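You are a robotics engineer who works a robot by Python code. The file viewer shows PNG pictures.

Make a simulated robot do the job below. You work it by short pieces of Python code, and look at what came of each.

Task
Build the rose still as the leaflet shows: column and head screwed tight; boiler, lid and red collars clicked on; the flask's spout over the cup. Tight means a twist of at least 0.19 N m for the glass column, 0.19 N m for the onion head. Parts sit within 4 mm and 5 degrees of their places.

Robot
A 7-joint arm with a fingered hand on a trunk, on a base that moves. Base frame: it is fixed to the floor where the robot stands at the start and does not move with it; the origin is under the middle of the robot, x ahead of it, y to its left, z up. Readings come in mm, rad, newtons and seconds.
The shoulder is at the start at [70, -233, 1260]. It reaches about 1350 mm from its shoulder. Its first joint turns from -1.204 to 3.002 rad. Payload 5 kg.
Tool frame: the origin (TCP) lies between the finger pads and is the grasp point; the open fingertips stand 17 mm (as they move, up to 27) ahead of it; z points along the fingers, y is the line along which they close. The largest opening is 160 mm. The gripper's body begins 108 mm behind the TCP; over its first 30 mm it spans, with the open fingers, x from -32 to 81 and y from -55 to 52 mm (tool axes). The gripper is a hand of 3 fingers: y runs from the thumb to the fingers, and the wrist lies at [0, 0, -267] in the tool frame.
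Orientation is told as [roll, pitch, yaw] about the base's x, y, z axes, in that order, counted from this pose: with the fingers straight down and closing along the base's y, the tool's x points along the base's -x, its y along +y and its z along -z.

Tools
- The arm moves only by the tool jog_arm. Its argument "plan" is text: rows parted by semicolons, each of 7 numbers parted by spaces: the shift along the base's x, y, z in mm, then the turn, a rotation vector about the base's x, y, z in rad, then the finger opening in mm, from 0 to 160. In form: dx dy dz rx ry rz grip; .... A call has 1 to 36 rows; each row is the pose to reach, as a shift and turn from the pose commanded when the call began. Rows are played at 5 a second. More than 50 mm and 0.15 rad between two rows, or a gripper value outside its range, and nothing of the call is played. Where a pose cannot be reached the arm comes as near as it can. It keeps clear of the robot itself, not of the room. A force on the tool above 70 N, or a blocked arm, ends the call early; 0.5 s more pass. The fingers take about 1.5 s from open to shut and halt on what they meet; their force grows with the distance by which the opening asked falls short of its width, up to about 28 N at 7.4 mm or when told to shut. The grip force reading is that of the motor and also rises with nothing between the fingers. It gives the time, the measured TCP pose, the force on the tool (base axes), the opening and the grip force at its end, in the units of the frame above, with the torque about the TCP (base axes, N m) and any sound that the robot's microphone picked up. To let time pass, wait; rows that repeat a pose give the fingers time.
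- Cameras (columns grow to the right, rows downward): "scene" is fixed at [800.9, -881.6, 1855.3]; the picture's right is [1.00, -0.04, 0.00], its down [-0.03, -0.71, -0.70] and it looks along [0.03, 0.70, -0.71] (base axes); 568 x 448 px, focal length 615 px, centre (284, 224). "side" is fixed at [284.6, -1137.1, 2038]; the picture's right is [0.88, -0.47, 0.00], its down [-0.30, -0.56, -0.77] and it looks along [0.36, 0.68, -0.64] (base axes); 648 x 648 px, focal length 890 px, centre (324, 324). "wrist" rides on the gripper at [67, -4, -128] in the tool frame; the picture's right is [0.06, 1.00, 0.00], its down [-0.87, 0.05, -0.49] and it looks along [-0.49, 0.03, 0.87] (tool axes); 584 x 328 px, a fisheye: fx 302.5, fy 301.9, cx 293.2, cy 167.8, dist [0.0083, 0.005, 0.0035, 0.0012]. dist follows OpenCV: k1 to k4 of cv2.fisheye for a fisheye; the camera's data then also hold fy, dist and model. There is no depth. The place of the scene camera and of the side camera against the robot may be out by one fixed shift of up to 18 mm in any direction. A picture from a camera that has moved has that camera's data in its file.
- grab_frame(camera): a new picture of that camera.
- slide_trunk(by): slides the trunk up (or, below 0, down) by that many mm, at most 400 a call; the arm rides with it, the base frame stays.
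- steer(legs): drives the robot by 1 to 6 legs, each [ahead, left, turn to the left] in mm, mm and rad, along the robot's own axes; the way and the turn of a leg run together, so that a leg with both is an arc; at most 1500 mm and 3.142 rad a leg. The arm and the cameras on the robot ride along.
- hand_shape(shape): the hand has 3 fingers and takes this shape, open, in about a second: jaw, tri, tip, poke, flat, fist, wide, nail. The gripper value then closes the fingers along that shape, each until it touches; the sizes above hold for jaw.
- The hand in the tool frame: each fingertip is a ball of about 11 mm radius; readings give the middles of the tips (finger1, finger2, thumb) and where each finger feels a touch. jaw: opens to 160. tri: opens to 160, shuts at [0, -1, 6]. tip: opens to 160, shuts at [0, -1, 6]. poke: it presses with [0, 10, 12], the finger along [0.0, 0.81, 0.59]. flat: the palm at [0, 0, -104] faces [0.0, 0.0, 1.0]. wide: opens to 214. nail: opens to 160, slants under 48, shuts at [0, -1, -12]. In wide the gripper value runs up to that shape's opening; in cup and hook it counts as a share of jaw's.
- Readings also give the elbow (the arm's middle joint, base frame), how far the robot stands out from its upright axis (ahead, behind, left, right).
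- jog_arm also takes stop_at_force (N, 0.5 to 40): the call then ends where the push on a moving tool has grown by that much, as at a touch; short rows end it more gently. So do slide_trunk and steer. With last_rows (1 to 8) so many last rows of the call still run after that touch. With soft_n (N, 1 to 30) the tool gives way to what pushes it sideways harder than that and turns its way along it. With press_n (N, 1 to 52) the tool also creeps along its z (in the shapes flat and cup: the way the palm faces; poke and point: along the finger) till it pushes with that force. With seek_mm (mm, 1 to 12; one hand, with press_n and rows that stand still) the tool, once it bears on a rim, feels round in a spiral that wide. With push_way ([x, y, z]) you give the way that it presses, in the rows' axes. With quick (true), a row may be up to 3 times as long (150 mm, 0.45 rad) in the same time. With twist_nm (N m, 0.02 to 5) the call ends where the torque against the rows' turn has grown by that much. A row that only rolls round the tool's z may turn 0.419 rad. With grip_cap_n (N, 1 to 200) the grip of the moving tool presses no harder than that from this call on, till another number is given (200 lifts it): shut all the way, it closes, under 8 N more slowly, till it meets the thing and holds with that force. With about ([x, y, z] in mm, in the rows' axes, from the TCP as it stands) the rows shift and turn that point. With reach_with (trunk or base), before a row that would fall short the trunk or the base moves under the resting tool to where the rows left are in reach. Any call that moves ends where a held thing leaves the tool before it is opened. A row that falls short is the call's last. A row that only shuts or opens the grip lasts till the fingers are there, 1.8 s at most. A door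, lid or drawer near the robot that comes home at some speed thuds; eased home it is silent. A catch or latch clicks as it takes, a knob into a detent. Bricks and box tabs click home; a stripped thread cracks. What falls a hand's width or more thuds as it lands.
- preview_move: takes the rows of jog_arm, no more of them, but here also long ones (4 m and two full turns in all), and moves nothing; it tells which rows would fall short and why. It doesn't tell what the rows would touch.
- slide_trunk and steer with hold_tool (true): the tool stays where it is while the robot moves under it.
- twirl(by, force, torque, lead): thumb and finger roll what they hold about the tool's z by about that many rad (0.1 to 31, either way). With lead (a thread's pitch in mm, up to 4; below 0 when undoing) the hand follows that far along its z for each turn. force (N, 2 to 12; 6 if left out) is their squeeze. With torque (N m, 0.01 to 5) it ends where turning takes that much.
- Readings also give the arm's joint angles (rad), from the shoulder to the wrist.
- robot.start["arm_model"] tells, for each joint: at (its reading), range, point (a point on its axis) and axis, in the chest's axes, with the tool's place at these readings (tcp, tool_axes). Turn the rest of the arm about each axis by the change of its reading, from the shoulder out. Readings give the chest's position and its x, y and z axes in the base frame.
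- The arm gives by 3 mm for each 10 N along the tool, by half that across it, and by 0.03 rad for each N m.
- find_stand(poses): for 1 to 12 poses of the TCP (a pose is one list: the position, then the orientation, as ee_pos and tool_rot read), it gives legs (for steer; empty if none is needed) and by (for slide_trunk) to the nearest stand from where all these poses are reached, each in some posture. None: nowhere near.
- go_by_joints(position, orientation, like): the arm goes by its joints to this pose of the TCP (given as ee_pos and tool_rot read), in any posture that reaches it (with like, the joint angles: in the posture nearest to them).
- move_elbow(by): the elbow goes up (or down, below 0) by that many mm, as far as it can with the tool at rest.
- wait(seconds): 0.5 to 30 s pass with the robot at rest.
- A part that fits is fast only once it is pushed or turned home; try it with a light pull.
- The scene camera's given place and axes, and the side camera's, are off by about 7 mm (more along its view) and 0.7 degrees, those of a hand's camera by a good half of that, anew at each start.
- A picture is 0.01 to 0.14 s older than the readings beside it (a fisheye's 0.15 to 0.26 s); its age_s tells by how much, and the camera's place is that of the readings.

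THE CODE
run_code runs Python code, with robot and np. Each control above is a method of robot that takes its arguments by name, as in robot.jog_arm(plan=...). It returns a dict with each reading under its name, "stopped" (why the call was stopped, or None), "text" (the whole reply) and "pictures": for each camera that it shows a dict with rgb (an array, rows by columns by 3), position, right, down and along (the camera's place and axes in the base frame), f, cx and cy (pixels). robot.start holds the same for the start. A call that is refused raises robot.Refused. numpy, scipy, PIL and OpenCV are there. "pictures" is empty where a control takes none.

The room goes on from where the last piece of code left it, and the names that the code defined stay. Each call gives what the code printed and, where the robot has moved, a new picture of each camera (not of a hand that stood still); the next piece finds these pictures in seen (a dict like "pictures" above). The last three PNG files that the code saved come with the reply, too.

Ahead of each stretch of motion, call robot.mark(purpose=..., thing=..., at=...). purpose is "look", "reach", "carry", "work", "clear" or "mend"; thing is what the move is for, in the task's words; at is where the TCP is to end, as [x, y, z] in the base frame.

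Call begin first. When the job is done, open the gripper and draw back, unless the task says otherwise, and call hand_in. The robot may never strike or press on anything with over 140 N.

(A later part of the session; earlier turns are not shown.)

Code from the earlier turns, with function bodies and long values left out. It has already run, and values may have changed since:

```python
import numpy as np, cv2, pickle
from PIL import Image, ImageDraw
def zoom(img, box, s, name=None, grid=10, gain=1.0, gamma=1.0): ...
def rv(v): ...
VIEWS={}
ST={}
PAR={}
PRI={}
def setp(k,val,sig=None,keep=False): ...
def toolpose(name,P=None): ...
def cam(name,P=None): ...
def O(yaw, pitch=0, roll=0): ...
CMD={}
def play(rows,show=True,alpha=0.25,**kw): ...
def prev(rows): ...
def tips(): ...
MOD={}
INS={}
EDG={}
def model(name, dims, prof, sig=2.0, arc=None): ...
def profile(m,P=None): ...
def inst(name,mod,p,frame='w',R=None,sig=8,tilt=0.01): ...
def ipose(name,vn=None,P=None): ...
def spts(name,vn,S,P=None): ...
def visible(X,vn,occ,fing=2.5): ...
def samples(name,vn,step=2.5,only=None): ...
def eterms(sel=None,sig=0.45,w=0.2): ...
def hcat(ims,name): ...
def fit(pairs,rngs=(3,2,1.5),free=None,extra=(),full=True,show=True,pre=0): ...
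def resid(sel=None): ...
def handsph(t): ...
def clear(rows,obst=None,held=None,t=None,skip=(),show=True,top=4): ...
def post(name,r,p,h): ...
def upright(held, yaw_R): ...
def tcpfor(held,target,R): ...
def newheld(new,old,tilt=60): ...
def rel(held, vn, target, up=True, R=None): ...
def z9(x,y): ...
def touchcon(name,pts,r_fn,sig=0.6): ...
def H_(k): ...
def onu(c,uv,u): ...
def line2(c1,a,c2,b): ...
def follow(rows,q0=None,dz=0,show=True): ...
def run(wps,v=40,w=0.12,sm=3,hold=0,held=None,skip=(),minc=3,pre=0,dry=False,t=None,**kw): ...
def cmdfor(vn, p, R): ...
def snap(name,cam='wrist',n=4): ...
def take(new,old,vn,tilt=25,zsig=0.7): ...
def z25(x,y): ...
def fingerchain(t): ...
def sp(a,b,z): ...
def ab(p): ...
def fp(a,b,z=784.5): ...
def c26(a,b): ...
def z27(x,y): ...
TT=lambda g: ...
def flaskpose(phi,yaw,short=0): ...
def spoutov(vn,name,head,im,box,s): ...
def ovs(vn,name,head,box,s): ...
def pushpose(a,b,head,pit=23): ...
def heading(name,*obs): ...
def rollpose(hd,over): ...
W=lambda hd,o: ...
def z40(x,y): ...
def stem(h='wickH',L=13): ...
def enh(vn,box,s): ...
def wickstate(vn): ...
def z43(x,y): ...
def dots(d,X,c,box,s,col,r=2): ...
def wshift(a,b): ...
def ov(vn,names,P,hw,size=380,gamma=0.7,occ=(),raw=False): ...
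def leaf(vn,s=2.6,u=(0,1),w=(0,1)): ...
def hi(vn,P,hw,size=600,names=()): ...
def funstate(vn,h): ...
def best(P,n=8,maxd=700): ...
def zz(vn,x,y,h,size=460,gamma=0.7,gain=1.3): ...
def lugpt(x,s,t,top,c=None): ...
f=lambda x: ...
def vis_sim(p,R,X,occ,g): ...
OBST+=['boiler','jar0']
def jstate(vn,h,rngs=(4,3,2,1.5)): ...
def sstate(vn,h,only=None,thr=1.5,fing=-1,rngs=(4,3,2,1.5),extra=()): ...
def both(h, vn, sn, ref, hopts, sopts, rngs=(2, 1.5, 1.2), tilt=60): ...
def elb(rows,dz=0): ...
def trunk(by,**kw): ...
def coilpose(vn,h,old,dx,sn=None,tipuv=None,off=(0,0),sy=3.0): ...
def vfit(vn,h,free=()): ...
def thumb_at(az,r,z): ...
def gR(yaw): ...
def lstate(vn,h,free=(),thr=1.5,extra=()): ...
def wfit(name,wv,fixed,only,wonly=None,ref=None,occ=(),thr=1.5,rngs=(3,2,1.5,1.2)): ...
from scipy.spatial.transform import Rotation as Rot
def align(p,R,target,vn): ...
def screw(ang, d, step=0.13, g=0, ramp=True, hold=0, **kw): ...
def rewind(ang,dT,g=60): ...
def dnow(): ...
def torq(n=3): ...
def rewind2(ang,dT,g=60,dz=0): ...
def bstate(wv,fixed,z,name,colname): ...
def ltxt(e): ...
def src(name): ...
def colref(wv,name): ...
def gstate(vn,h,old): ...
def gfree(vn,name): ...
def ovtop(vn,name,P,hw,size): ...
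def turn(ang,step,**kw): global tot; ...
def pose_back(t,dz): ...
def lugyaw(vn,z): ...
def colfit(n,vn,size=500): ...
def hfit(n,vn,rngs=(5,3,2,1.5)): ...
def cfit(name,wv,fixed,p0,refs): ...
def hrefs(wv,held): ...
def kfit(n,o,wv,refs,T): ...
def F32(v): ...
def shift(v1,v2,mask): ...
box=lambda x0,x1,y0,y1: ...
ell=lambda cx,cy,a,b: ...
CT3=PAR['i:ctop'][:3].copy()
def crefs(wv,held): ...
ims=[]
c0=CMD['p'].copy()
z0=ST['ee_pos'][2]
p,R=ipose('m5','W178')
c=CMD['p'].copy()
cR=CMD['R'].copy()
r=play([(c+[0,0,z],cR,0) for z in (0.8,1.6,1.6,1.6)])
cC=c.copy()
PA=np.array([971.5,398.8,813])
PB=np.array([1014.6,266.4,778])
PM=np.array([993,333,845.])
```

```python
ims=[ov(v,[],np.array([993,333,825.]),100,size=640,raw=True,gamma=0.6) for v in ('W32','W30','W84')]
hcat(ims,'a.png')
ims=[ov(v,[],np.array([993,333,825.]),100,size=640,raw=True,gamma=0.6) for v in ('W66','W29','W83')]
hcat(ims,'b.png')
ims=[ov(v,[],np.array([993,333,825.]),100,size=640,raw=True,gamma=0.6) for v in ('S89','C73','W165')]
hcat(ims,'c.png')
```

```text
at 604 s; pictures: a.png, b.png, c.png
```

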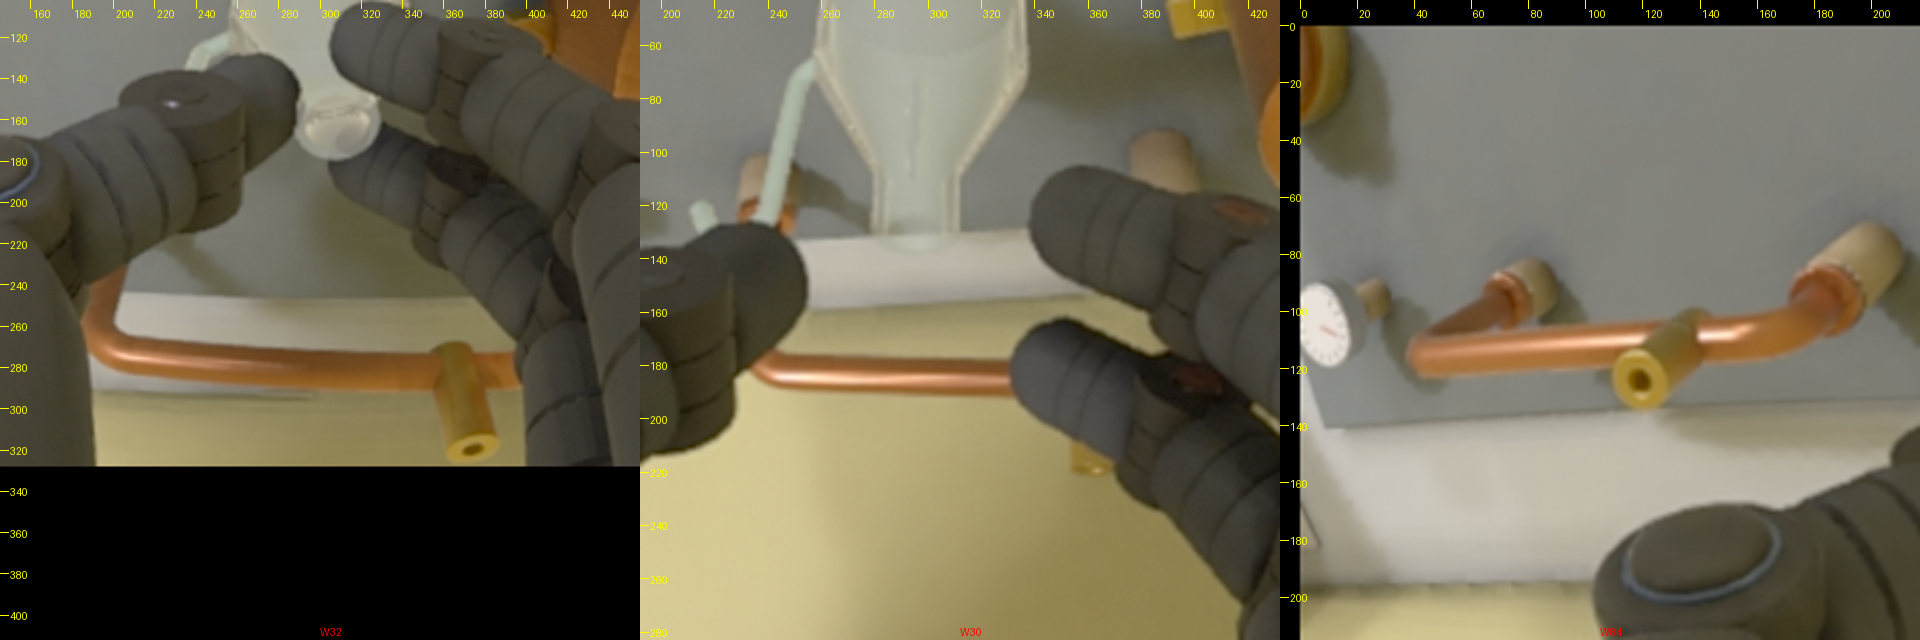

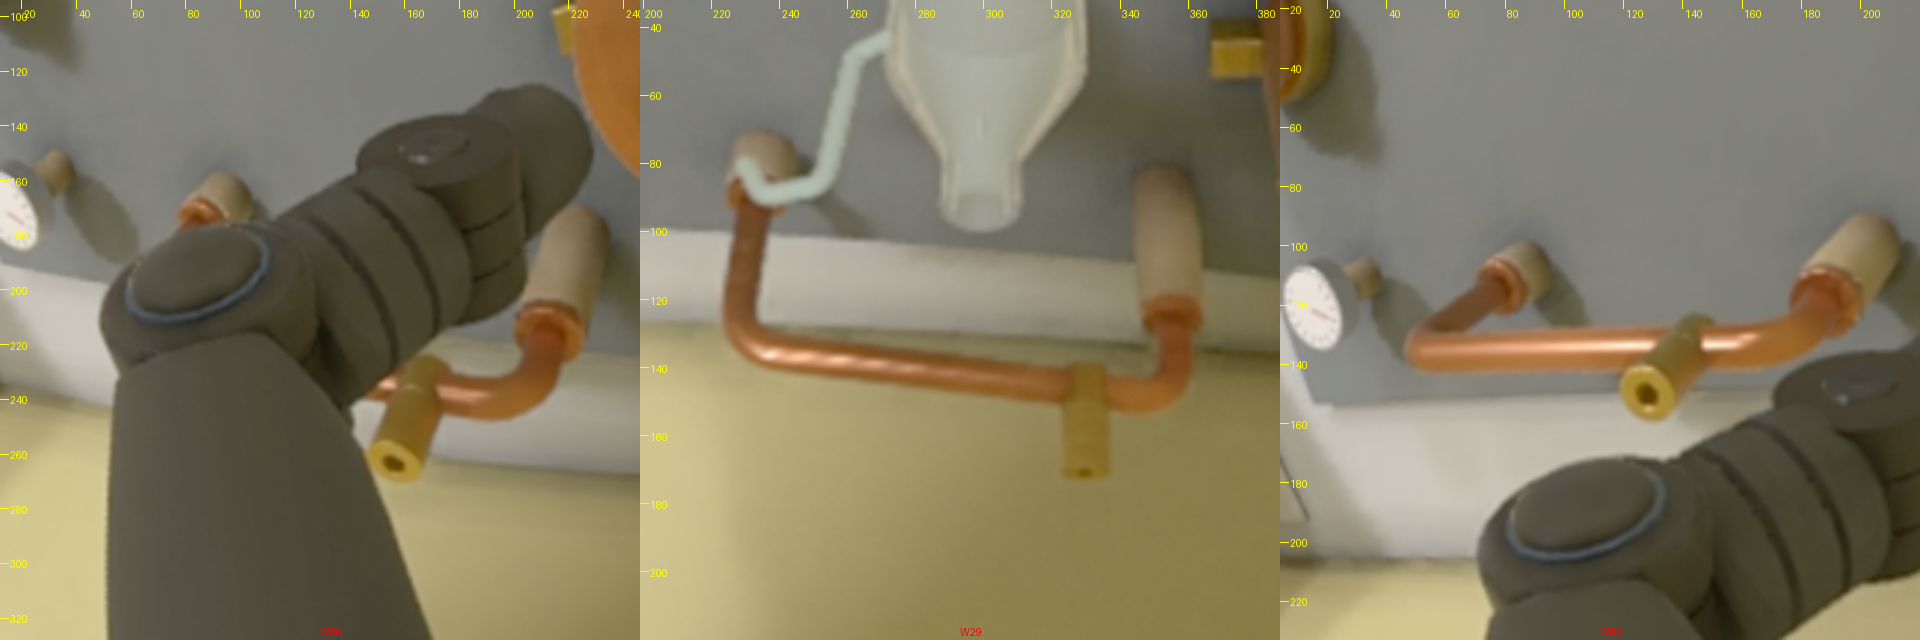

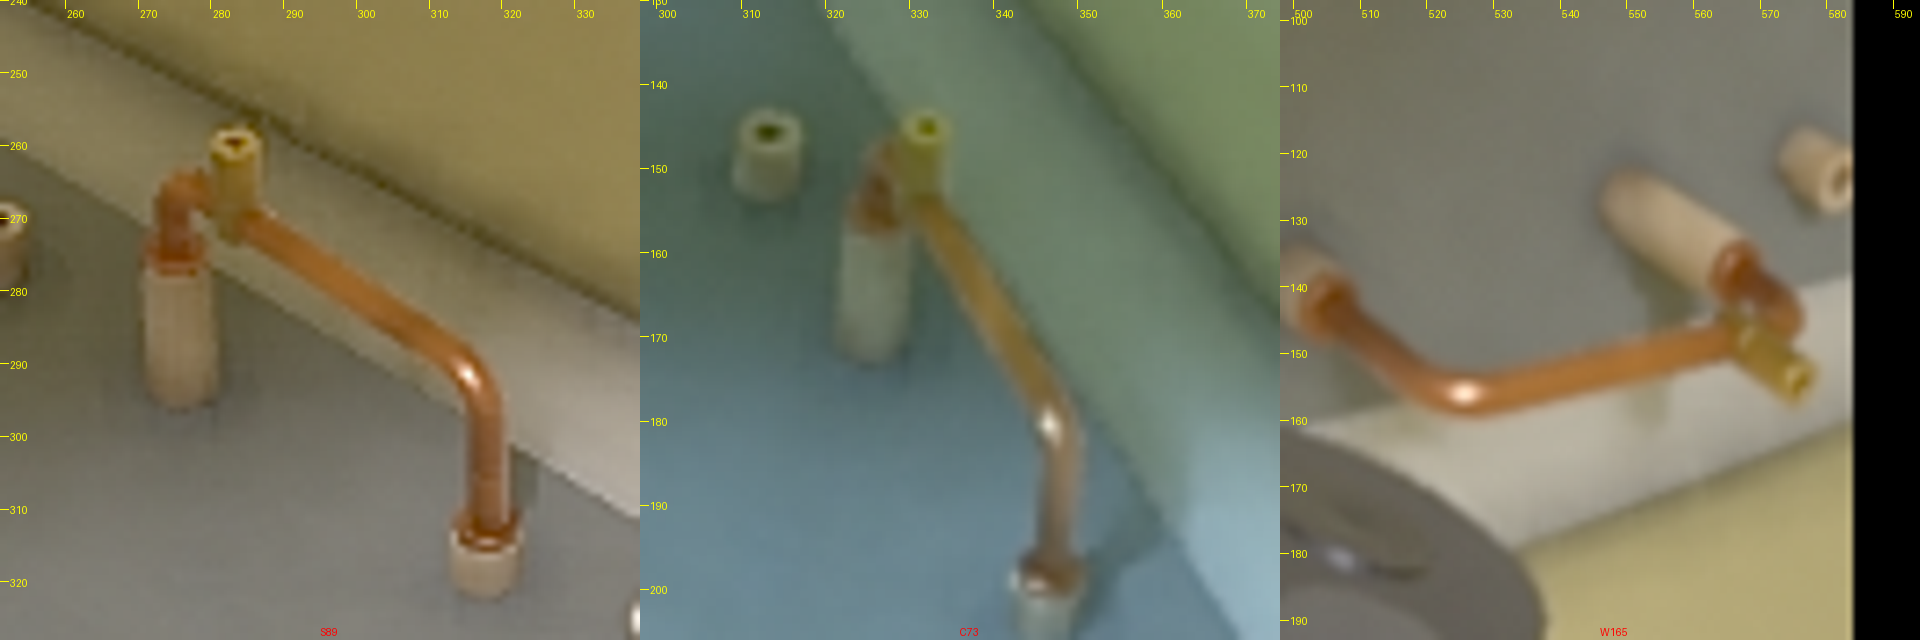

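```python
for n in ['ipose','samples','spts','edges','eterms','solve','visible','setp','cam','toolpose','resid','allkeys','profile']:
    try: print(src(n))
    except Exception as e: print(n,'ERR',e)
```

```text
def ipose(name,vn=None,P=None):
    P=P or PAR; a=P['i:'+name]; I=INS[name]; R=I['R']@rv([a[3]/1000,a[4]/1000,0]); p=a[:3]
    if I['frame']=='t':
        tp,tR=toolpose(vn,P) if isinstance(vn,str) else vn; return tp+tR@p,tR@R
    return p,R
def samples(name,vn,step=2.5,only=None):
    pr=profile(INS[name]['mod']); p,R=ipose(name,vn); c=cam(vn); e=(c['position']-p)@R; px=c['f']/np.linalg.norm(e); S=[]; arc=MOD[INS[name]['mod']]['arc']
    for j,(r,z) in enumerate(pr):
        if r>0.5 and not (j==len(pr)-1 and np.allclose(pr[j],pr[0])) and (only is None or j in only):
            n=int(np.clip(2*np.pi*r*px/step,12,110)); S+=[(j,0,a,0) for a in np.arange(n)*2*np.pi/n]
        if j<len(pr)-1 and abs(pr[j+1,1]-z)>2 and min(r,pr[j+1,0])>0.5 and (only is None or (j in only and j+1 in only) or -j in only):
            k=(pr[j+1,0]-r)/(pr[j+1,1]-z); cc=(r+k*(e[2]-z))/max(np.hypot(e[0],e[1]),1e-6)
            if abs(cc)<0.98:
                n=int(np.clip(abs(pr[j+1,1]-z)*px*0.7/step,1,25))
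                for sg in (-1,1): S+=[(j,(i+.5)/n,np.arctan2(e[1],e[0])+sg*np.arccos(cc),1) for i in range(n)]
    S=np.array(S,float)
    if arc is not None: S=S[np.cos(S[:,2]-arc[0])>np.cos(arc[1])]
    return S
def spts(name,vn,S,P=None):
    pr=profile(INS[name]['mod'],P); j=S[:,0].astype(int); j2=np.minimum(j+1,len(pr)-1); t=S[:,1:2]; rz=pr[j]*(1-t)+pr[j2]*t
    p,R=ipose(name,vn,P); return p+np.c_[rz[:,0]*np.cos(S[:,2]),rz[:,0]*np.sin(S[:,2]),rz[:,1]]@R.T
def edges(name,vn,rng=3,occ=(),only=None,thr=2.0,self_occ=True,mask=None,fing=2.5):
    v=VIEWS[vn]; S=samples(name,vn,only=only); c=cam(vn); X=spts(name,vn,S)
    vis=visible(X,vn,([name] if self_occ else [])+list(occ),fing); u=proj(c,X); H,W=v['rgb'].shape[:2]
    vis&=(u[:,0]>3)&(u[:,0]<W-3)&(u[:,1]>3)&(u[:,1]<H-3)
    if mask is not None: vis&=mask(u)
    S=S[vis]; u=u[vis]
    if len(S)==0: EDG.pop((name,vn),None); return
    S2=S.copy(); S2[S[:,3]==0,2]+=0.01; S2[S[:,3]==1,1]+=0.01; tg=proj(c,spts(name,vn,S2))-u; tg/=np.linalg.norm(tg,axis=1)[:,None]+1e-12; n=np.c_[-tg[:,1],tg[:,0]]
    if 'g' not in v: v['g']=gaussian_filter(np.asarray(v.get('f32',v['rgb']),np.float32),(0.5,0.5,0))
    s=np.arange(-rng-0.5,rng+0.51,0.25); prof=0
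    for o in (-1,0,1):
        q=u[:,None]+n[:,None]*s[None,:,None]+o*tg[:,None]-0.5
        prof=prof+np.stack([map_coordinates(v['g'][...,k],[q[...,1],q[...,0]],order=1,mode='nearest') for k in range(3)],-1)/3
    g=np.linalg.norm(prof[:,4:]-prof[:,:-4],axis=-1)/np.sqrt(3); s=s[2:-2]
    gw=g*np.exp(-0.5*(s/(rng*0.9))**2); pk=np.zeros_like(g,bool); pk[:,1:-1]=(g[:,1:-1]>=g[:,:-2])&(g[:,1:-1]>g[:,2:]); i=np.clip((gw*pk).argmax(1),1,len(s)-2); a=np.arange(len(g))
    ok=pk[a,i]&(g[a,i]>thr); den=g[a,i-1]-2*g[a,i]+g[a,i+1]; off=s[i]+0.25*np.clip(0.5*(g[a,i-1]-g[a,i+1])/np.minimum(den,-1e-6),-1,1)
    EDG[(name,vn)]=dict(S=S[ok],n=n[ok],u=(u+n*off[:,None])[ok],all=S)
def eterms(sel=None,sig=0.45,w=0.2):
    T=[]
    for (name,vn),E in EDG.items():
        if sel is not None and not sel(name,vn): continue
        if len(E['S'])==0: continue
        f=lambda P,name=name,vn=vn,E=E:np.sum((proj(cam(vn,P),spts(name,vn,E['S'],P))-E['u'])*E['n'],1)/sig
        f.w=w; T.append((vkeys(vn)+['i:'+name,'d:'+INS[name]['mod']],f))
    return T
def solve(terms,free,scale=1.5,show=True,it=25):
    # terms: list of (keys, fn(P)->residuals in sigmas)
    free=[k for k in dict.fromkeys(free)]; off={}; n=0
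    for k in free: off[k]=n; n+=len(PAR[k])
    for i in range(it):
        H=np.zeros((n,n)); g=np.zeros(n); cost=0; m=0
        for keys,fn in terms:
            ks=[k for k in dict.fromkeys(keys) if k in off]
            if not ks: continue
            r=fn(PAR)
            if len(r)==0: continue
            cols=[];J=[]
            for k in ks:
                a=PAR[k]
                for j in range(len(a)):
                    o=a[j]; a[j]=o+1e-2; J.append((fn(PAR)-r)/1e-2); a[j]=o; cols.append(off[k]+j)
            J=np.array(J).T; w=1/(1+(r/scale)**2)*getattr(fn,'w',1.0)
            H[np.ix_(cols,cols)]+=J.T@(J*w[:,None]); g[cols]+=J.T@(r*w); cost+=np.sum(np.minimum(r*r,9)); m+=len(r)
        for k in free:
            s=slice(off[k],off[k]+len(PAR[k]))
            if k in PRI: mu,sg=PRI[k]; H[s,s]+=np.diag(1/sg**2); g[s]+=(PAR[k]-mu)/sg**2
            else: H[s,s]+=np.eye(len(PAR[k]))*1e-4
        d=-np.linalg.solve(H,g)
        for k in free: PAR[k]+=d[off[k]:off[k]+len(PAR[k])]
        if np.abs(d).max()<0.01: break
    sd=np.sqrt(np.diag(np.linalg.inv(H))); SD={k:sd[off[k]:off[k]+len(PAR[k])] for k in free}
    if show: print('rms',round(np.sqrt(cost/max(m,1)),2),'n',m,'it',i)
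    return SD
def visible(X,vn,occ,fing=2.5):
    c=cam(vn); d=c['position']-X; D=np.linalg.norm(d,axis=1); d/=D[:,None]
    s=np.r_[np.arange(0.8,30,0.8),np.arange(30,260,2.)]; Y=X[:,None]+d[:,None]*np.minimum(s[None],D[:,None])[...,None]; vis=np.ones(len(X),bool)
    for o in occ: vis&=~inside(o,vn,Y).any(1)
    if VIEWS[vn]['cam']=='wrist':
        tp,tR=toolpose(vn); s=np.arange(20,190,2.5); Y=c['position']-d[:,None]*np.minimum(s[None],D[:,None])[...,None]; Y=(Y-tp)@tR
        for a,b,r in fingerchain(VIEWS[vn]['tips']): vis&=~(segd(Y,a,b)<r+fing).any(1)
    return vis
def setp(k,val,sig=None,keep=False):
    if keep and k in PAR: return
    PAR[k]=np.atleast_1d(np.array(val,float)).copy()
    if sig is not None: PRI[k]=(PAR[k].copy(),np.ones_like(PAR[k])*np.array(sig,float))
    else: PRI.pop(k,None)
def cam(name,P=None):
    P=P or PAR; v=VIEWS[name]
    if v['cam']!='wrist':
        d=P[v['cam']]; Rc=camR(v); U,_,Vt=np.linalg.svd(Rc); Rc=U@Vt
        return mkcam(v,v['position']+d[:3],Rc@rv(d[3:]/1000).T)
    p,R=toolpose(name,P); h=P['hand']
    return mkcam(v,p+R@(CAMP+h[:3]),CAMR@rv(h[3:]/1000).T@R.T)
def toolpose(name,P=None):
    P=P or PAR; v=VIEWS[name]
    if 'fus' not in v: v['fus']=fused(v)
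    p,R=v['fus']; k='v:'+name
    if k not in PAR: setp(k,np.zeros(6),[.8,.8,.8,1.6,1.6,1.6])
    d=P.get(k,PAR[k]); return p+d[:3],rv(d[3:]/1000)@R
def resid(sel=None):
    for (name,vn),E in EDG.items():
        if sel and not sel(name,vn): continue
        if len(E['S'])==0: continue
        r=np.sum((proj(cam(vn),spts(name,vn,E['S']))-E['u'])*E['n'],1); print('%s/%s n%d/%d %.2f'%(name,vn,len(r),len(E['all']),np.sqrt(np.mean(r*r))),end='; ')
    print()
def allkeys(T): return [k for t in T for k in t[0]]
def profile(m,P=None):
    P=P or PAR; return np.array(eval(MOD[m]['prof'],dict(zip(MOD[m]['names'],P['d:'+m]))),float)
at 604 s; pictures: none, as the robot has not moved
```

```python
if '_ipose0' not in globals(): _ipose0,_profile0,_eterms0=ipose,profile,eterms
GRP={}
PD=dict(L=139.3,dB=35.,rf=9.,hf=4.,rp=5.5,zA=33.,zB=20.,sx=29.3,sh=59.,rs=7.,rsi=3.,rg=5.2,lg=12.)
setp('d:pipe',list(PD.values()),[1.5,2,1,1,0.7,4,4,2,3,1,0.7,0.7,3])
def pd(P=None): return dict(zip(PD,(P or PAR)['d:pipe']))
PP={'A':lambda d:[(0,-d['lg']),(d['rg'],-d['lg']),(d['rg'],0),(d['rf'],0),(d['rf'],d['hf']),(d['rp'],d['hf']),(d['rp'],d['zA']-14),(0,d['zA']-14)],
    'B':lambda d:[(0,-d['lg']),(d['rg'],-d['lg']),(d['rg'],0),(d['rf'],0),(d['rf'],d['hf']),(d['rp'],d['hf']),(d['rp'],d['zB']+d['dB']-14),(0,d['zB']+d['dB']-14)],
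    'R':lambda d:[(0,14),(d['rp'],14),(d['rp'],50),(d['rp'],88),(d['rp'],d['L']-14),(0,d['L']-14)],
    'S':lambda d:[(0,d['zA']-3),(d['rs'],d['zA']-3),(d['rs'],d['zA']+5),(d['rs'],d['sh']),(d['rsi'],d['sh']),(d['rsi'],d['sh']-15),(0,d['sh']-15)]}
PL={'A':lambda d:(np.zeros(3),np.eye(3)),'B':lambda d:(np.array([d['L'],0,-d['dB']]),np.eye(3)),
    'R':lambda d:(np.array([0,0,d['zA']]),rv([0,np.pi/2+np.arctan2(d['zA']-d['zB'],d['L']),0])),'S':lambda d:(np.array([d['sx'],0,0]),np.eye(3))}
for k in PP: MOD['pipe'+k]=dict(names=[],prof=None,arc=None)
def profile(m,P=None):
    if m[:4]=='pipe' and m[4:] in PP: return np.array(PP[m[4:]](pd(P)),float)
    return _profile0(m,P)
def gpose(g,vn=None,P=None):
    P=P or PAR; a=P['g:'+g]; R=GRP[g]['R']@rv(a[3:]/1000); p=a[:3]
    if GRP[g]['frame']=='t':
        tp,tR=toolpose(vn,P) if isinstance(vn,str) else vn; return tp+tR@p,tR@R
    return p,R
def ipose(name,vn=None,P=None):
    I=INS[name]
    if 'grp' not in I: return _ipose0(name,vn,P)
    p,R=gpose(I['grp'],vn,P); lp,lR=PL[I['part']](pd(P)); return p+R@lp,R@lR
def eterms(sel=None,sig=0.45,w=0.2):
    T=_eterms0(sel,sig,w); out=[]
    for keys,f in T:
        n=keys[-2][2:]
        if 'grp' in INS[n]: keys=keys[:-2]+['g:'+INS[n]['grp'],'d:pipe']
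        out.append((keys,f))
    return out
def pipe(g,p,R,frame='w',sig=4,rs=(15,15,20)):
    GRP[g]=dict(R=R.copy(),frame=frame); setp('g:'+g,list(p)+[0,0,0],list(np.ones(3)*sig)+list(rs))
    for k in PP:
        n=g+k; INS[n]=dict(mod='pipe'+k,frame=frame,R=np.eye(3),grp=g,part=k)
        PAR['i:'+n]=np.r_[(p+R@PL[k](pd())[0]),0,0]
        for e in [e for e in EDG if e[0]==n]: del EDG[e]
def mem(g): return [g+k for k in 'ABRS']
def ppairs(g,vn,spig=False,occ=(),fing=2,thr=1.5,parts='ABRS'):
    o=lambda k:[g+j for j in 'ABRS' if j!=k]+list(occ)
    on={'A':[3,4,-5]+([1,-1] if spig else []),'B':[3,4,-5]+([1,-1] if spig else []),'R':[-1,-2,-3],'S':[3,4,-2]}
    return [(g+k,vn,dict(thr=thr,only=on[k],occ=o(k),fing=fing)) for k in parts]
print(src('inside'))
yawP=np.arctan2(266.4-398.8,1014.6-971.5); print(np.degrees(yawP))
pipe('P0',[971.5,398.8,813],rv([0,0,yawP]),rs=(8,4,20))
vs=('W29','W30','W32','W66','W83','W84','S89','C73')
hcat([ov(v,mem('P0'),np.array([993,333,825.]),100,size=640,gamma=0.6) for v in ('W29','W84','S89')],'a.png')
```

```text
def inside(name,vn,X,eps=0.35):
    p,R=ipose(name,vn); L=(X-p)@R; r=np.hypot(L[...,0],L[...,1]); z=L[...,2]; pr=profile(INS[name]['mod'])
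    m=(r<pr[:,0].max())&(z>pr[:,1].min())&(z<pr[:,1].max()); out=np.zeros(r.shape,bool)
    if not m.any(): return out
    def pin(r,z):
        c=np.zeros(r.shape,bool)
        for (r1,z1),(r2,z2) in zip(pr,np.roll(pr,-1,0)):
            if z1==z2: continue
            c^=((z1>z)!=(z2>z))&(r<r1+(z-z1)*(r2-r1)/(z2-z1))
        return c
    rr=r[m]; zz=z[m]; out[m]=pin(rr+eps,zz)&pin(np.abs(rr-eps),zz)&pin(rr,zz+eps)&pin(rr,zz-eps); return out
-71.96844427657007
at 604 s; pictures: a.png
```

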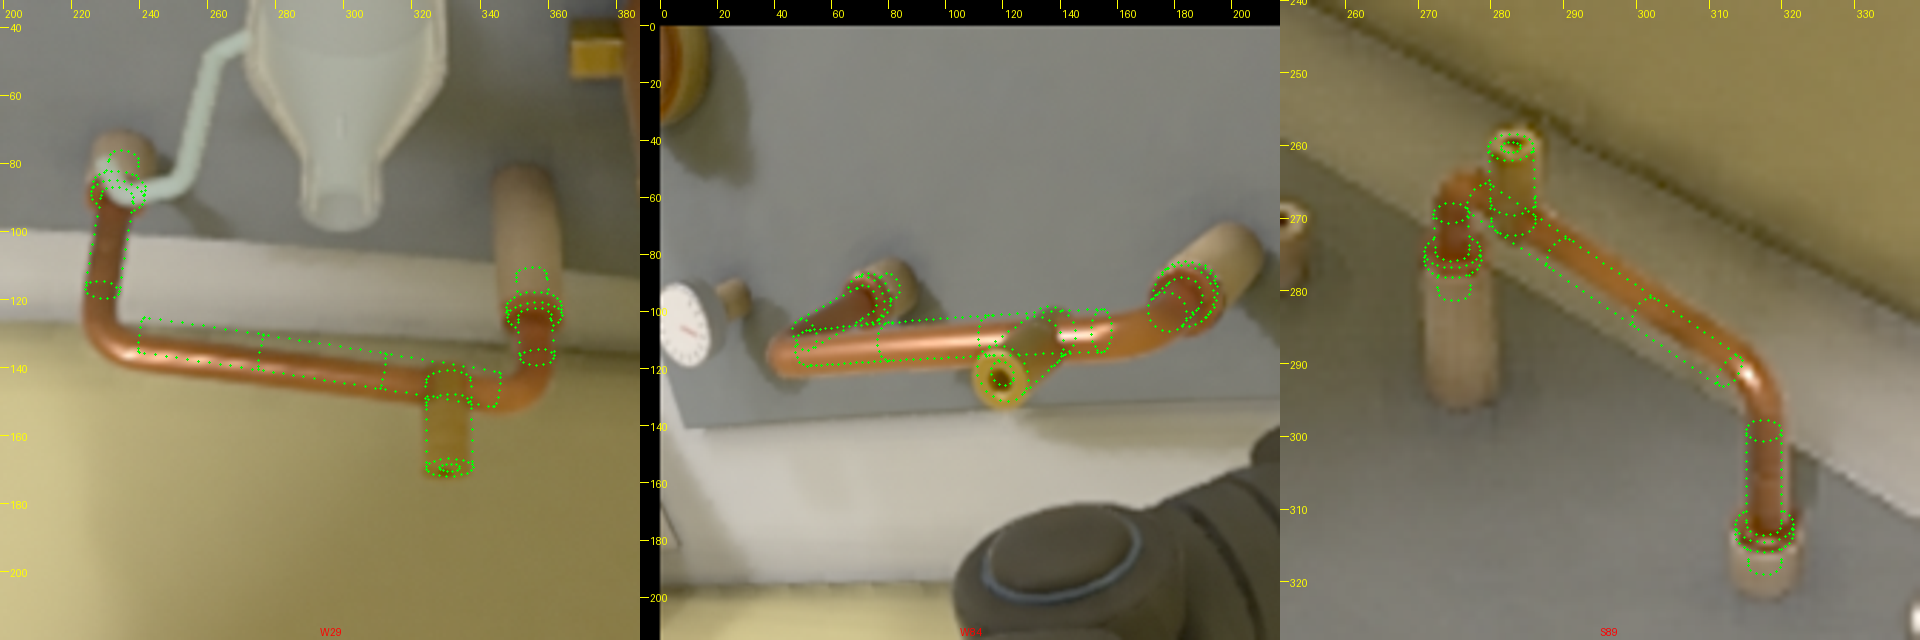

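```python
def setpd(sig=None,**kw):
    for k,v in kw.items():
        i=list(PD).index(k); PAR['d:pipe'][i]=v; PRI['d:pipe'][0][i]=v
        if sig is not None: PRI['d:pipe'][1][i]=sig
setpd(zA=35.5,zB=26,rp=5.8,rs=7.5)
model('phA',dict(r=10,h=52),'[(0,0),(r,0),(r,h),(0,h)]'); model('phB',dict(r=10,h=17),'[(0,0),(r,0),(r,h),(0,h)]')
inst('phA','phA',[971.5,398.8,761]); inst('phB','phB',[1014.6,266.4,761])
vs=('W29','W32','W31','W66','W83','W84','S89','C73','W165')
prs=[]
for v in vs: prs+=ppairs('P0',v,occ=['phA','phB'],parts='ARS' if v=='W29' else 'ABRS')
fit(prs,rngs=(3,2,1.5,1.2),full=False,free=['g:P0','d:pipe']+['v:'+v for v in vs if v[0]=='W'],show=False)
print(PAR['g:P0'].round(2).tolist(),{k:round(v,2) for k,v in pd().items()}); resid(lambda a,b:a[:2]=='P0')
hcat([ov(v,mem('P0'),np.array([993,333,825.]),100,size=640,gamma=0.6,occ=mem('P0')+['phA','phB']) for v in ('W29','W84','S89')],'a.png')
hcat([ov(v,mem('P0'),np.array([993,333,825.]),100,size=640,gamma=0.6,occ=mem('P0')+['phA','phB']) for v in ('W32','W66','W83')],'b.png')
```

```text
[973.31, 399.26, 813.08, 3.15, -0.22, -6.96] {'L': np.float64(139.33), 'dB': np.float64(34.1), 'rf': np.float64(10.24), 'hf': np.float64(4.75), 'rp': np.float64(5.76), 'zA': np.float64(33.73), 'zB': np.float64(26.12), 'sx': np.float64(29.94), 'sh': np.float64(60.0), 'rs': np.float64(7.37), 'rsi': np.float64(2.93), 'rg': np.float64(5.2), 'lg': np.float64(12.0)}
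P0A/W29 n33/38 0.45; P0R/W29 n47/50 0.21; P0S/W29 n31/38 0.37; P0B/W32 n1/1 0.23; P0R/W32 n74/78 0.26; P0S/W32 n36/38 0.46; P0B/W31 n1/1 0.33; P0R/W31 n77/80 0.29; P0S/W31 n47/50 0.30; P0A/W66 n47/54 0.39; P0B/W66 n18/24 0.48; P0R/W66 n6/7 0.48; P0S/W66 n4/4 0.19; P0A/W83 n37/50 0.49; P0B/W83 n39/46 0.39; P0R/W83 n61/67 0.40; P0S/W83 n38/44 0.31; P0A/W84 n32/51 0.45; P0B/W84 n37/47 0.40; P0R/W84 n65/69 0.47; P0S/W84 n39/45 0.33; P0A/S89 n17/21 0.32; P0B/S89 n23/28 0.37; P0R/S89 n21/21 0.24; P0S/S89 n27/28 0.32; P0A/C73 n8/17 0.32; P0B/C73 n19/26 0.36; P0R/C73 n16/16 0.37; P0S/C73 n24/28 0.36; P0A/W165 n13/20 0.59; P0B/W165 n23/29 0.52; P0R/W165 n21/21 0.28; P0S/W165 n14/28 0.38; P0A/W31 n4/5 0.05;
at 604 s; pictures: a.png, b.png
```

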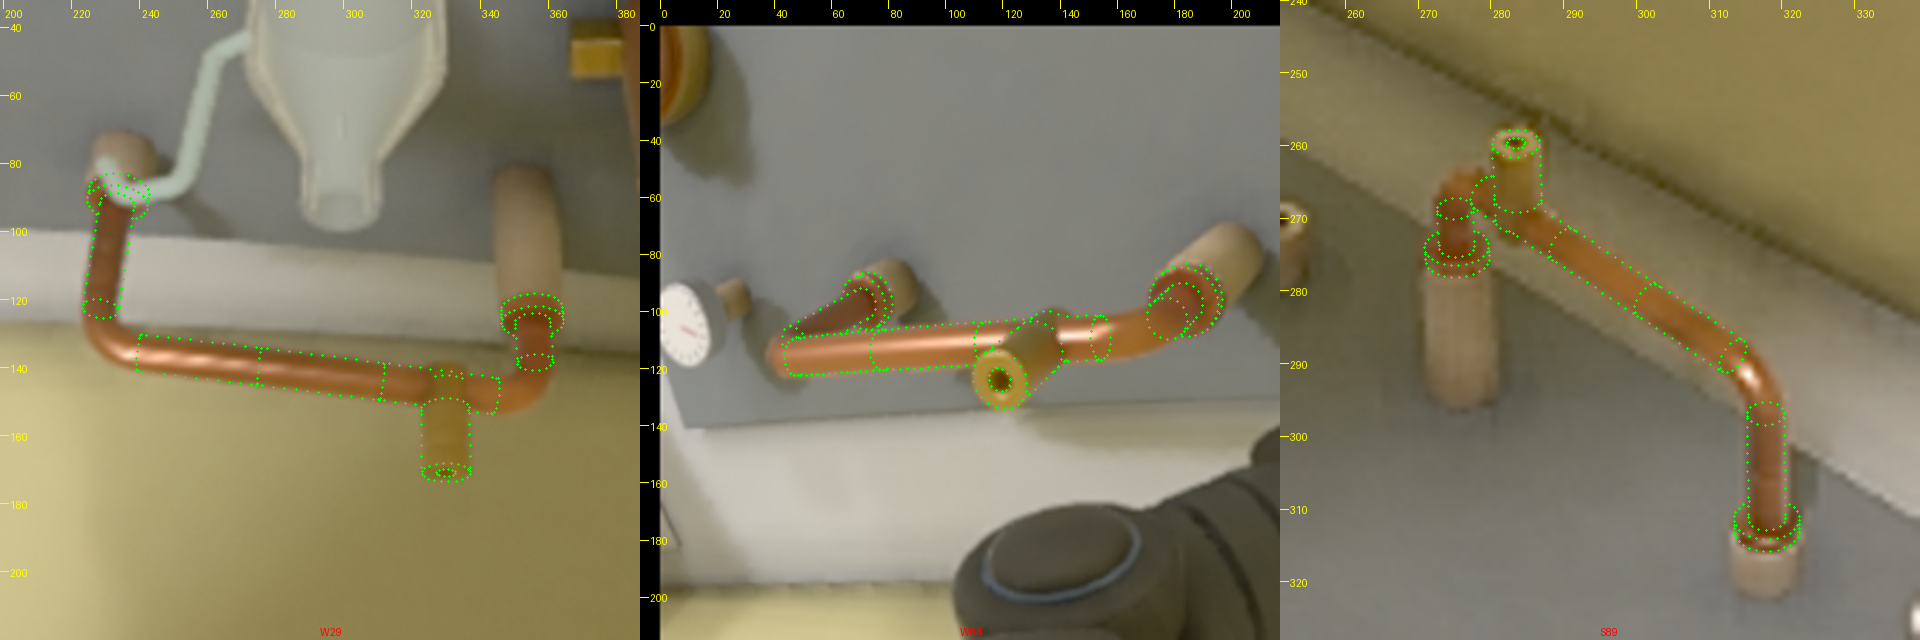

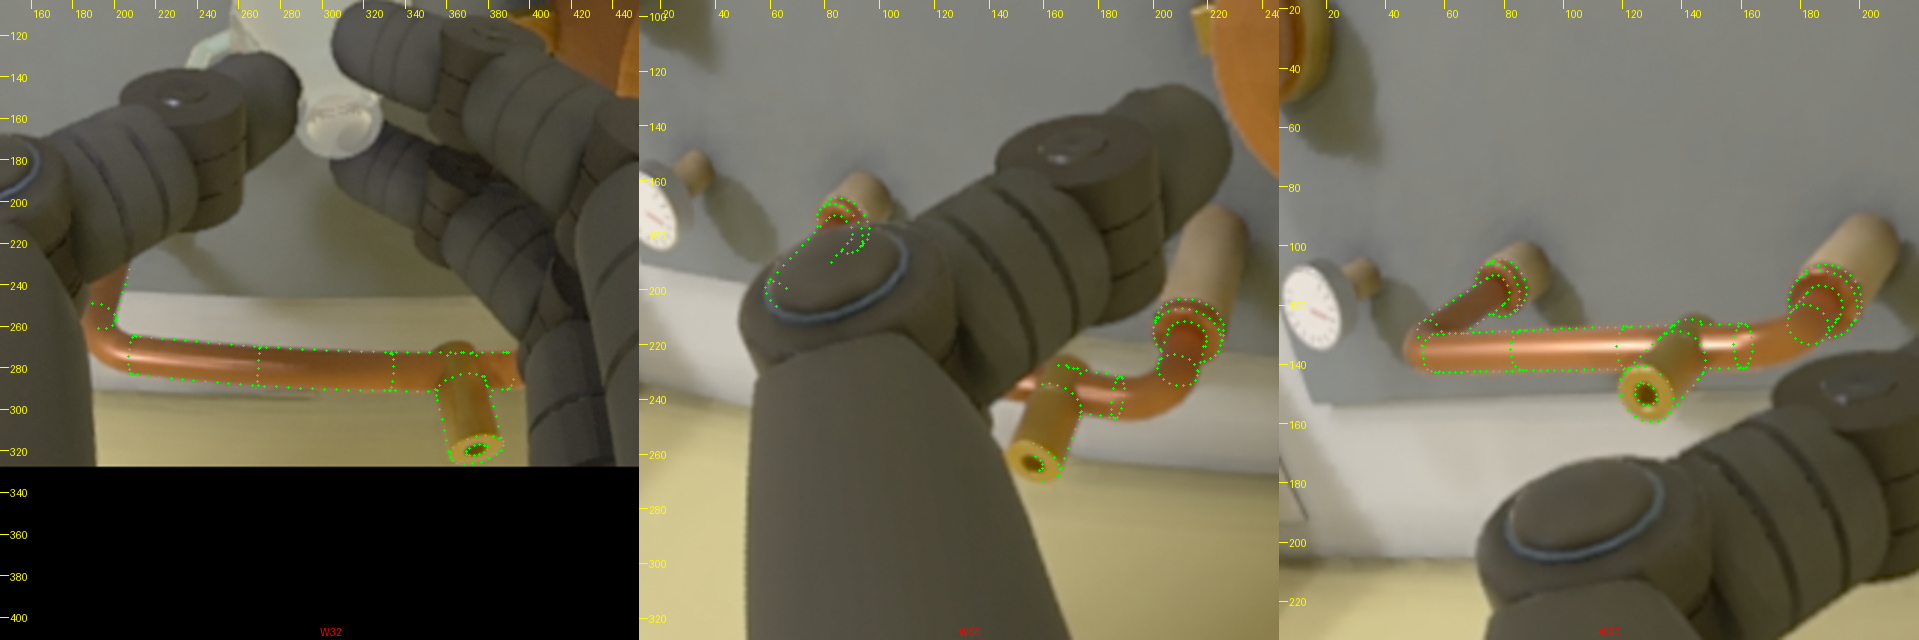

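```python
s=src('clear').replace("    if held:\n","    if held in GRP: HS=gpts(held)\n    elif held:\n")
exec(s)
def gpts(g):
    L=[]; I=(np.zeros(3),np.eye(3))
    for n in mem(g):
        p,R=ipose(n,I); pr=profile(INS[n]['mod'])
        for (r1,z1),(r2,z2) in zip(pr,pr[1:]):
            for s_ in np.linspace(0,1,max(2,int(abs(z2-z1)/10)+1)):
                for th in np.arange(8)*np.pi/4: r_=r1+(r2-r1)*s_; L.append(p+R@[r_*np.cos(th),r_*np.sin(th),z1+(z2-z1)*s_])
    return np.c_[np.array(L),np.zeros(len(L))]
OBST[:]=[o for o in OBST if not o.startswith('o_pipe')]+mem('P0')+['phA','phB']
gp,gRm=gpose('P0'); PAR['i:phA'][:2]=gp[:2]; PAR['i:phB'][:2]=ipose('P0B')[0][:2]
def pipegrip(gp,gRm,x=66):
    d=pd(); sl=(d['zA']-d['zB'])/d['L']; X=gp+gRm@np.array([x,0,d['zA']-sl*x])
    ex=-gRm@np.array([1,0,-sl]); ex/=np.linalg.norm(ex); ey=np.cross([0,0,-1.],ex); ey/=np.linalg.norm(ey); ez=np.cross(ex,ey)
    R=np.c_[ex,ey,ez]@rv([-0.03,0,0]); return X-R@np.array([0,-0.7,-12.9]),R
pg,Rg=pipegrip(gp,gRm); print(pg,Rg.round(3).tolist(),gR(-72.4).round(3).tolist())
inst('colB','collar3',CT3+[0,-0.4,-9.4]); 
if 'colB' not in OBST: OBST.append('colB')
TN=lambda g:np.array([[15,g/2+11,-12],[-15,g/2+11,-12],[0,-g/2-11,-13]])
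c=cC.copy(); cR=CMD['R'].copy()
robot.mark(purpose='clear',thing='red collar',at=(c+[0,0,30]).tolist())
r=play([(c+[0,0,0.2],cR,0),(c+[0,0,0.2],cR,34)])
snap('W179','wrist',4)
c=CMD['p'].copy()
wps=[(c+[0,0,22],None,34,14),(c+[-12,12,72],O(-5),34),([895,-110,1112],O(-30),34),([935,130,985],O(-60),34),(pg+[-10,-35,65],Rg,34),(pg+[0,0,24],Rg,34,22)]
rows=run(wps,hold=3,dry=True,t=TN(34)); print(prev(rows))
```

```text
[994.  337.3 830.4] [[-0.303, 0.953, 0.012], [0.952, 0.301, 0.061], [0.054, 0.03, -0.998]] [[-0.302, 0.953, 0.026], [0.953, 0.302, 0.008], [0.0, 0.027, -1.0]]
t 606.0 pos [936.5, -278.0, 1026.1] rot [0.025, -0.007, 0.087] F [-1.3, 0.6, 0.0] T [-0.02, 0.0, 0.01] w 33.5 gf 0.0  
    joints allow a turn about the tool's z of: [2.269, -3.665]
    meas-cmd [-0.1 -0.4  1.2] [1. 0. 0.] q [1.574, 1.368, -1.894, 1.862, -1.243, -0.084, 0.745] elbow uvz [ 403. -759. 1524.]
clear: [('colB', (5.2, 'thc', 0)), ('coil', (8.5, 'thc', 0)), ('lid', (13.9, 'thc', 0)), ('P0S', (17.3, 'f1c', 23))]
joint margin (0.15, 5, 4) err 0.0 q [ 1.2  0.3 -1.7  1.1 -1.2 -0.2  2.4] shelf (51, 11)
27 rows
every row is in reach
fingertips at the last pose, as now bent (base frame): [[1016.0, 358.0, 869.0], [1025.0, 330.0, 868.0], [967.0, 327.0, 868.0]]
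at 606 s; pictures: scene, wrist, side
```

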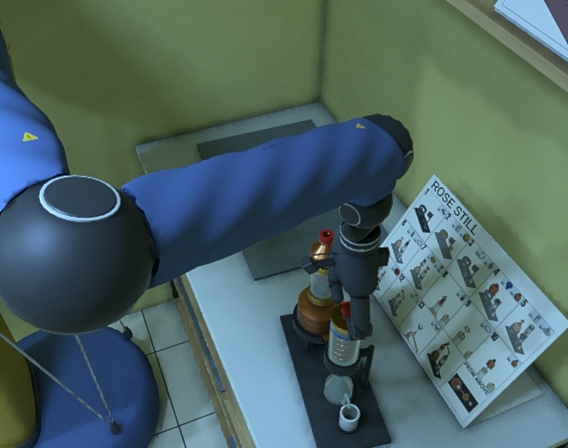

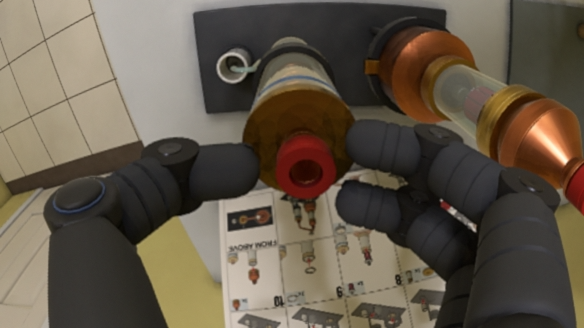

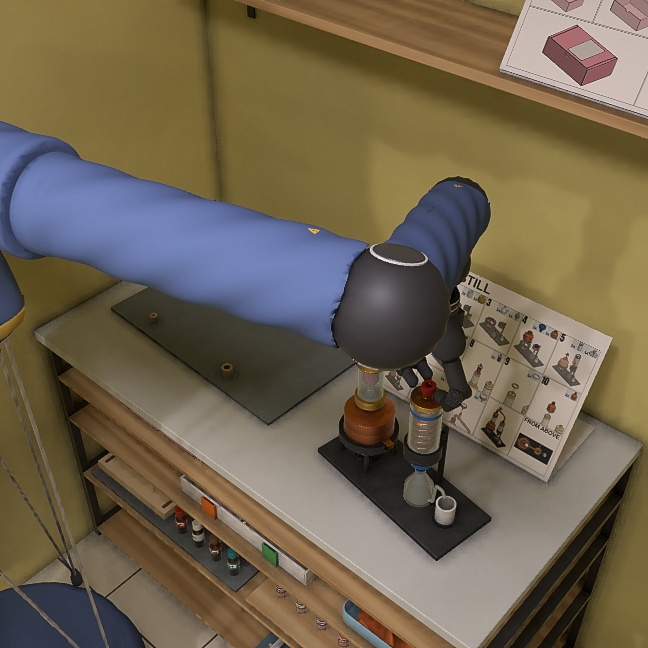

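```python
wps=[(c+[0,0,22],None,34,14),(c+[-12,12,72],O(-5),34),([885,-110,1110],O(-30),34),([920,120,975],O(-60),34),(pg+[-10,-35,62],Rg,34),(pg+[0,0,24],Rg,34,22)]
robot.mark(purpose='reach',thing='swan-neck pipe',at=pg.tolist())
r=run(wps,hold=3,t=TN(34))
snap('W180','wrist',4); snap('S94','side',4); snap('C75','scene',4); print(tips())
prs=ppairs('P0','W180',occ=['phA','phB'])
fit(prs,rngs=(8,5,3,2),full=False,free=['v:W180'],show=False)
vs=('W29','W32','W31','W66','W83','W84','S89','C73','W165','W180')
prs=[]
for v in vs: prs+=ppairs('P0',v,occ=['phA','phB'],parts='ARS' if v=='W29' else 'ABRS')
fit(prs,rngs=(2,1.5,1.2),full=False,free=['g:P0','d:pipe']+['v:'+v for v in vs if v[0]=='W'],show=False)
print(PAR['g:P0'].round(2).tolist(),{k:round(float(v),2) for k,v in pd().items()},PAR['v:W180'].round(2).tolist()); resid(lambda a,b:b=='W180')
def ovw(vn,names,box,s,occ=(),gamma=0.7,raw=False):
    c=cam(vn); v=VIEWS[vn]; im=zoom(v.get('f32',v['rgb']),box,s,None,gamma=gamma,gain=1.2,grid=20); d=ImageDraw.Draw(im)
    for n in ([] if raw else names):
        S=samples(n,vn,step=max(1.0,7/s)); X=spts(n,vn,S); X=X[visible(X,vn,[n]+list(occ),-2)]
        if len(X): dots(d,X,c,box,s,(0,255,0),1)
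    return im
hcat([ovw('W180',mem('P0'),(230,0,380,300),3.5,occ=mem('P0')+['phA','phB']),ovw('W180',[],(230,0,380,300),3.5)],'a.png')
```

```text
clear: [('colB', (5.2, 'thc', 0)), ('coil', (8.5, 'thc', 0)), ('lid', (13.9, 'thc', 0)), ('P0S', (17.3, 'f1c', 23))]
joint margin (0.15, 5, 4) err 0.0 q [ 1.2  0.3 -1.7  1.1 -1.2 -0.2  2.4] shelf (64, 11)
t 611.4 pos [994.0, 336.2, 856.7] rot [0.022, 0.054, -1.256] F [0.1, 0.3, 1.4] T [0.04, -0.02, -0.01] w 33.5 gf 0.2  
    mean force: [-0.31, -0.16, 0.08] | joints allow a turn about the tool's z of: [0.524, -5.934]
    meas-cmd [-0.  -1.1  2.3] [-3.  8.  7.] q [1.353, 0.298, -1.897, 1.22, -1.075, -0.061, 2.548] elbow uvz [ 790. -345. 1404.]
[[ 14.9  26.7 -11.6]
 [-15.1  27.  -11.8]
 [ -0.4 -29.  -13. ]]
[973.48, 399.49, 813.13, 2.18, -0.33, -7.77] {'L': 139.44, 'dB': 34.23, 'rf': 10.32, 'hf': 4.49, 'rp': 5.79, 'zA': 33.56, 'zB': 25.98, 'sx': 30.1, 'sh': 59.85, 'rs': 7.38, 'rsi': 3.04, 'rg': 5.2, 'lg': 12.0} [-0.42, -0.61, -0.44, -0.38, -0.3, 0.24]
P0A/W180 n17/68 0.46; P0B/W180 n29/35 0.41; P0R/W180 n110/118 0.44; P0S/W180 n52/66 0.34;
at 611 s; pictures: scene, wrist, side, a.png
```

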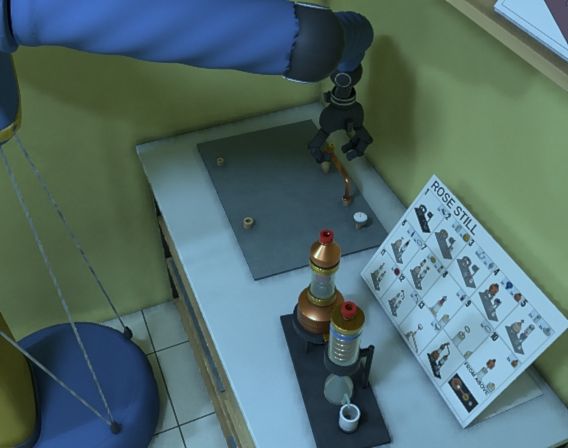

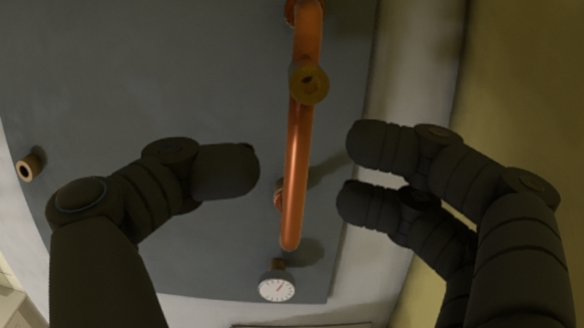

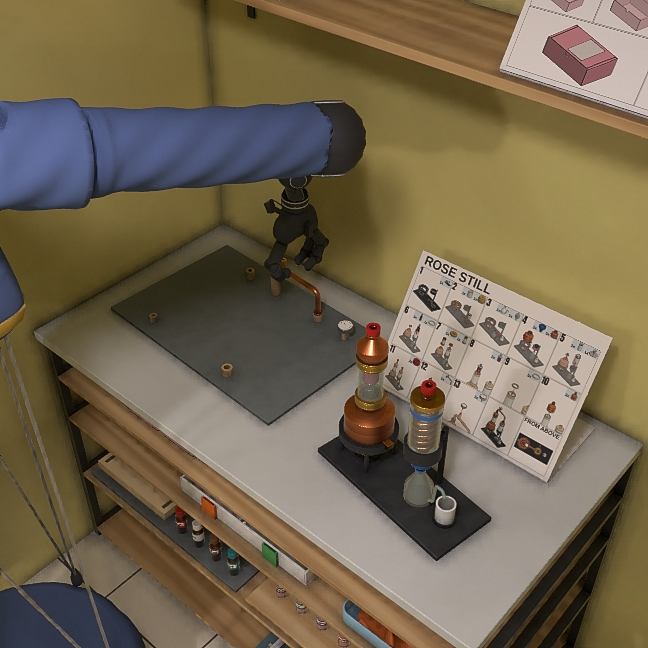

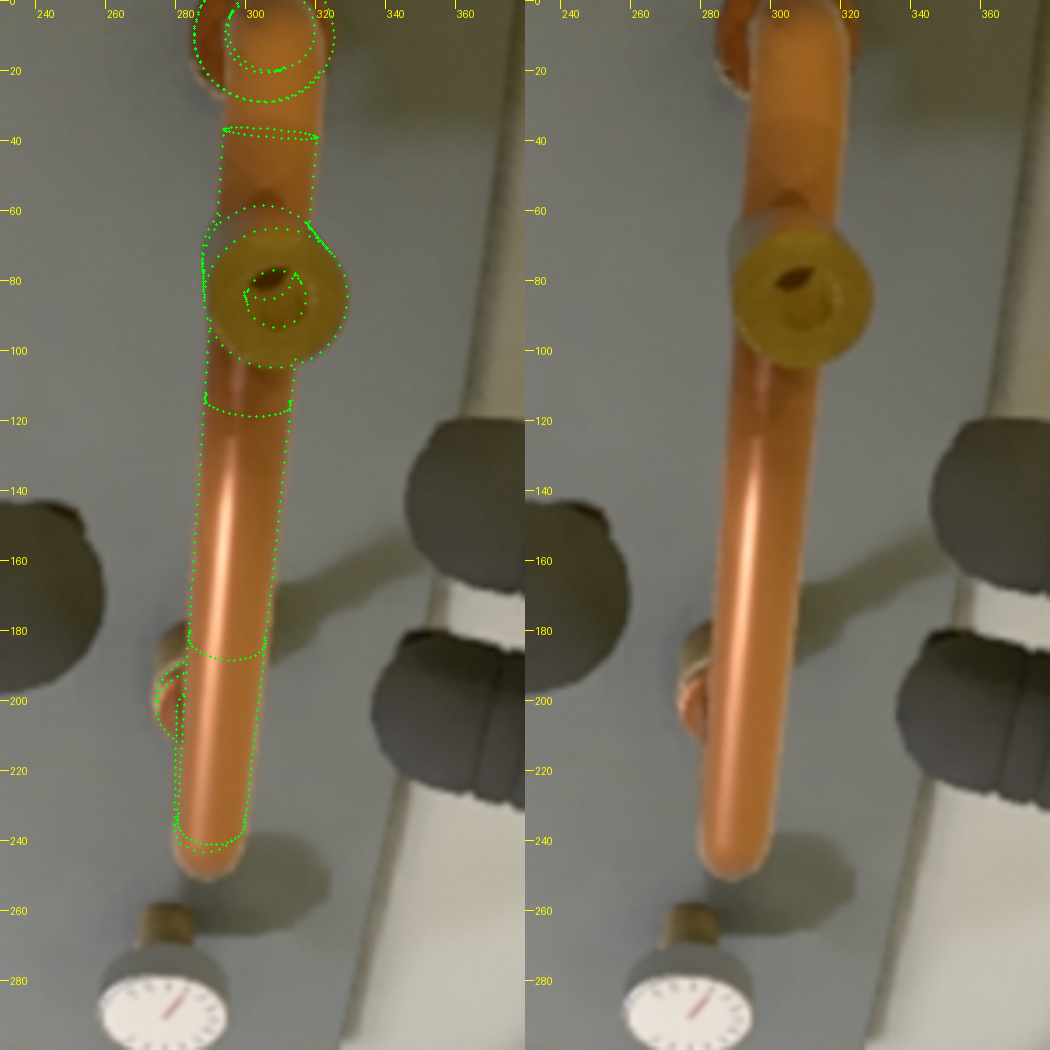

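```python
gp,gRm=gpose('P0'); pg,Rg=pipegrip(gp,gRm,65)
p1,R1=cmdfor('W180',pg,Rg); print(p1-CMD['p'])
r=play([(p1+[0,0,z],R1,g) for z,g in ((15,30),(6,26),(1,24),(0,24),(0,24))])
snap('W181','wrist',4); snap('S95','side',4); print(tips())
fit(ppairs('P0','W181',occ=['phA','phB']),rngs=(6,4,2,1.5),full=False,free=['v:W181'],show=False)
print(PAR['v:W181'].round(2).tolist()); resid(lambda a,b:b=='W181')
tp,tR=toolpose('W181'); print('err',(tR.T@(pg-tp)).round(2).tolist(),(Rot.from_matrix(tR.T@Rg).as_rotvec()*1000).round())
hcat([ovw('W181',mem('P0'),(230,0,380,300),3.5,occ=mem('P0')+['phA','phB']),ov('S95',mem('P0'),pg,70,size=700,occ=mem('P0'))],'a.png')
```

```text
[ -0.6   2.8 -25.5]
t 612.8 pos [995.0, 339.7, 829.9] rot [0.028, 0.053, -1.265] F [-0.2, 0.4, 0.6] T [-0.01, 0.01, 0.01] w 25.3 gf 0.1  
    joints allow a turn about the tool's z of: [0.698, -5.934]
    meas-cmd [ 1.5 -0.5  1. ] [-4.  8.  5.] q [1.33, 0.278, -1.922, 1.18, -1.038, -0.063, 2.546] elbow uvz [ 791. -335. 1387.]
[[ 15.5  23.  -11.9]
 [-14.9  23.4 -12.1]
 [  0.2 -24.8 -13.4]]
[-0.48, -0.55, -1.72, -0.23, -0.97, -1.0]
P0A/W181 n23/82 0.53; P0B/W181 n34/38 0.60; P0R/W181 n122/125 0.59; P0S/W181 n64/79 0.54; 
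err [-0.21, -0.44, -2.16] [ 0.  2. -3.]
at 613 s; pictures: scene, wrist, side, a.png
```

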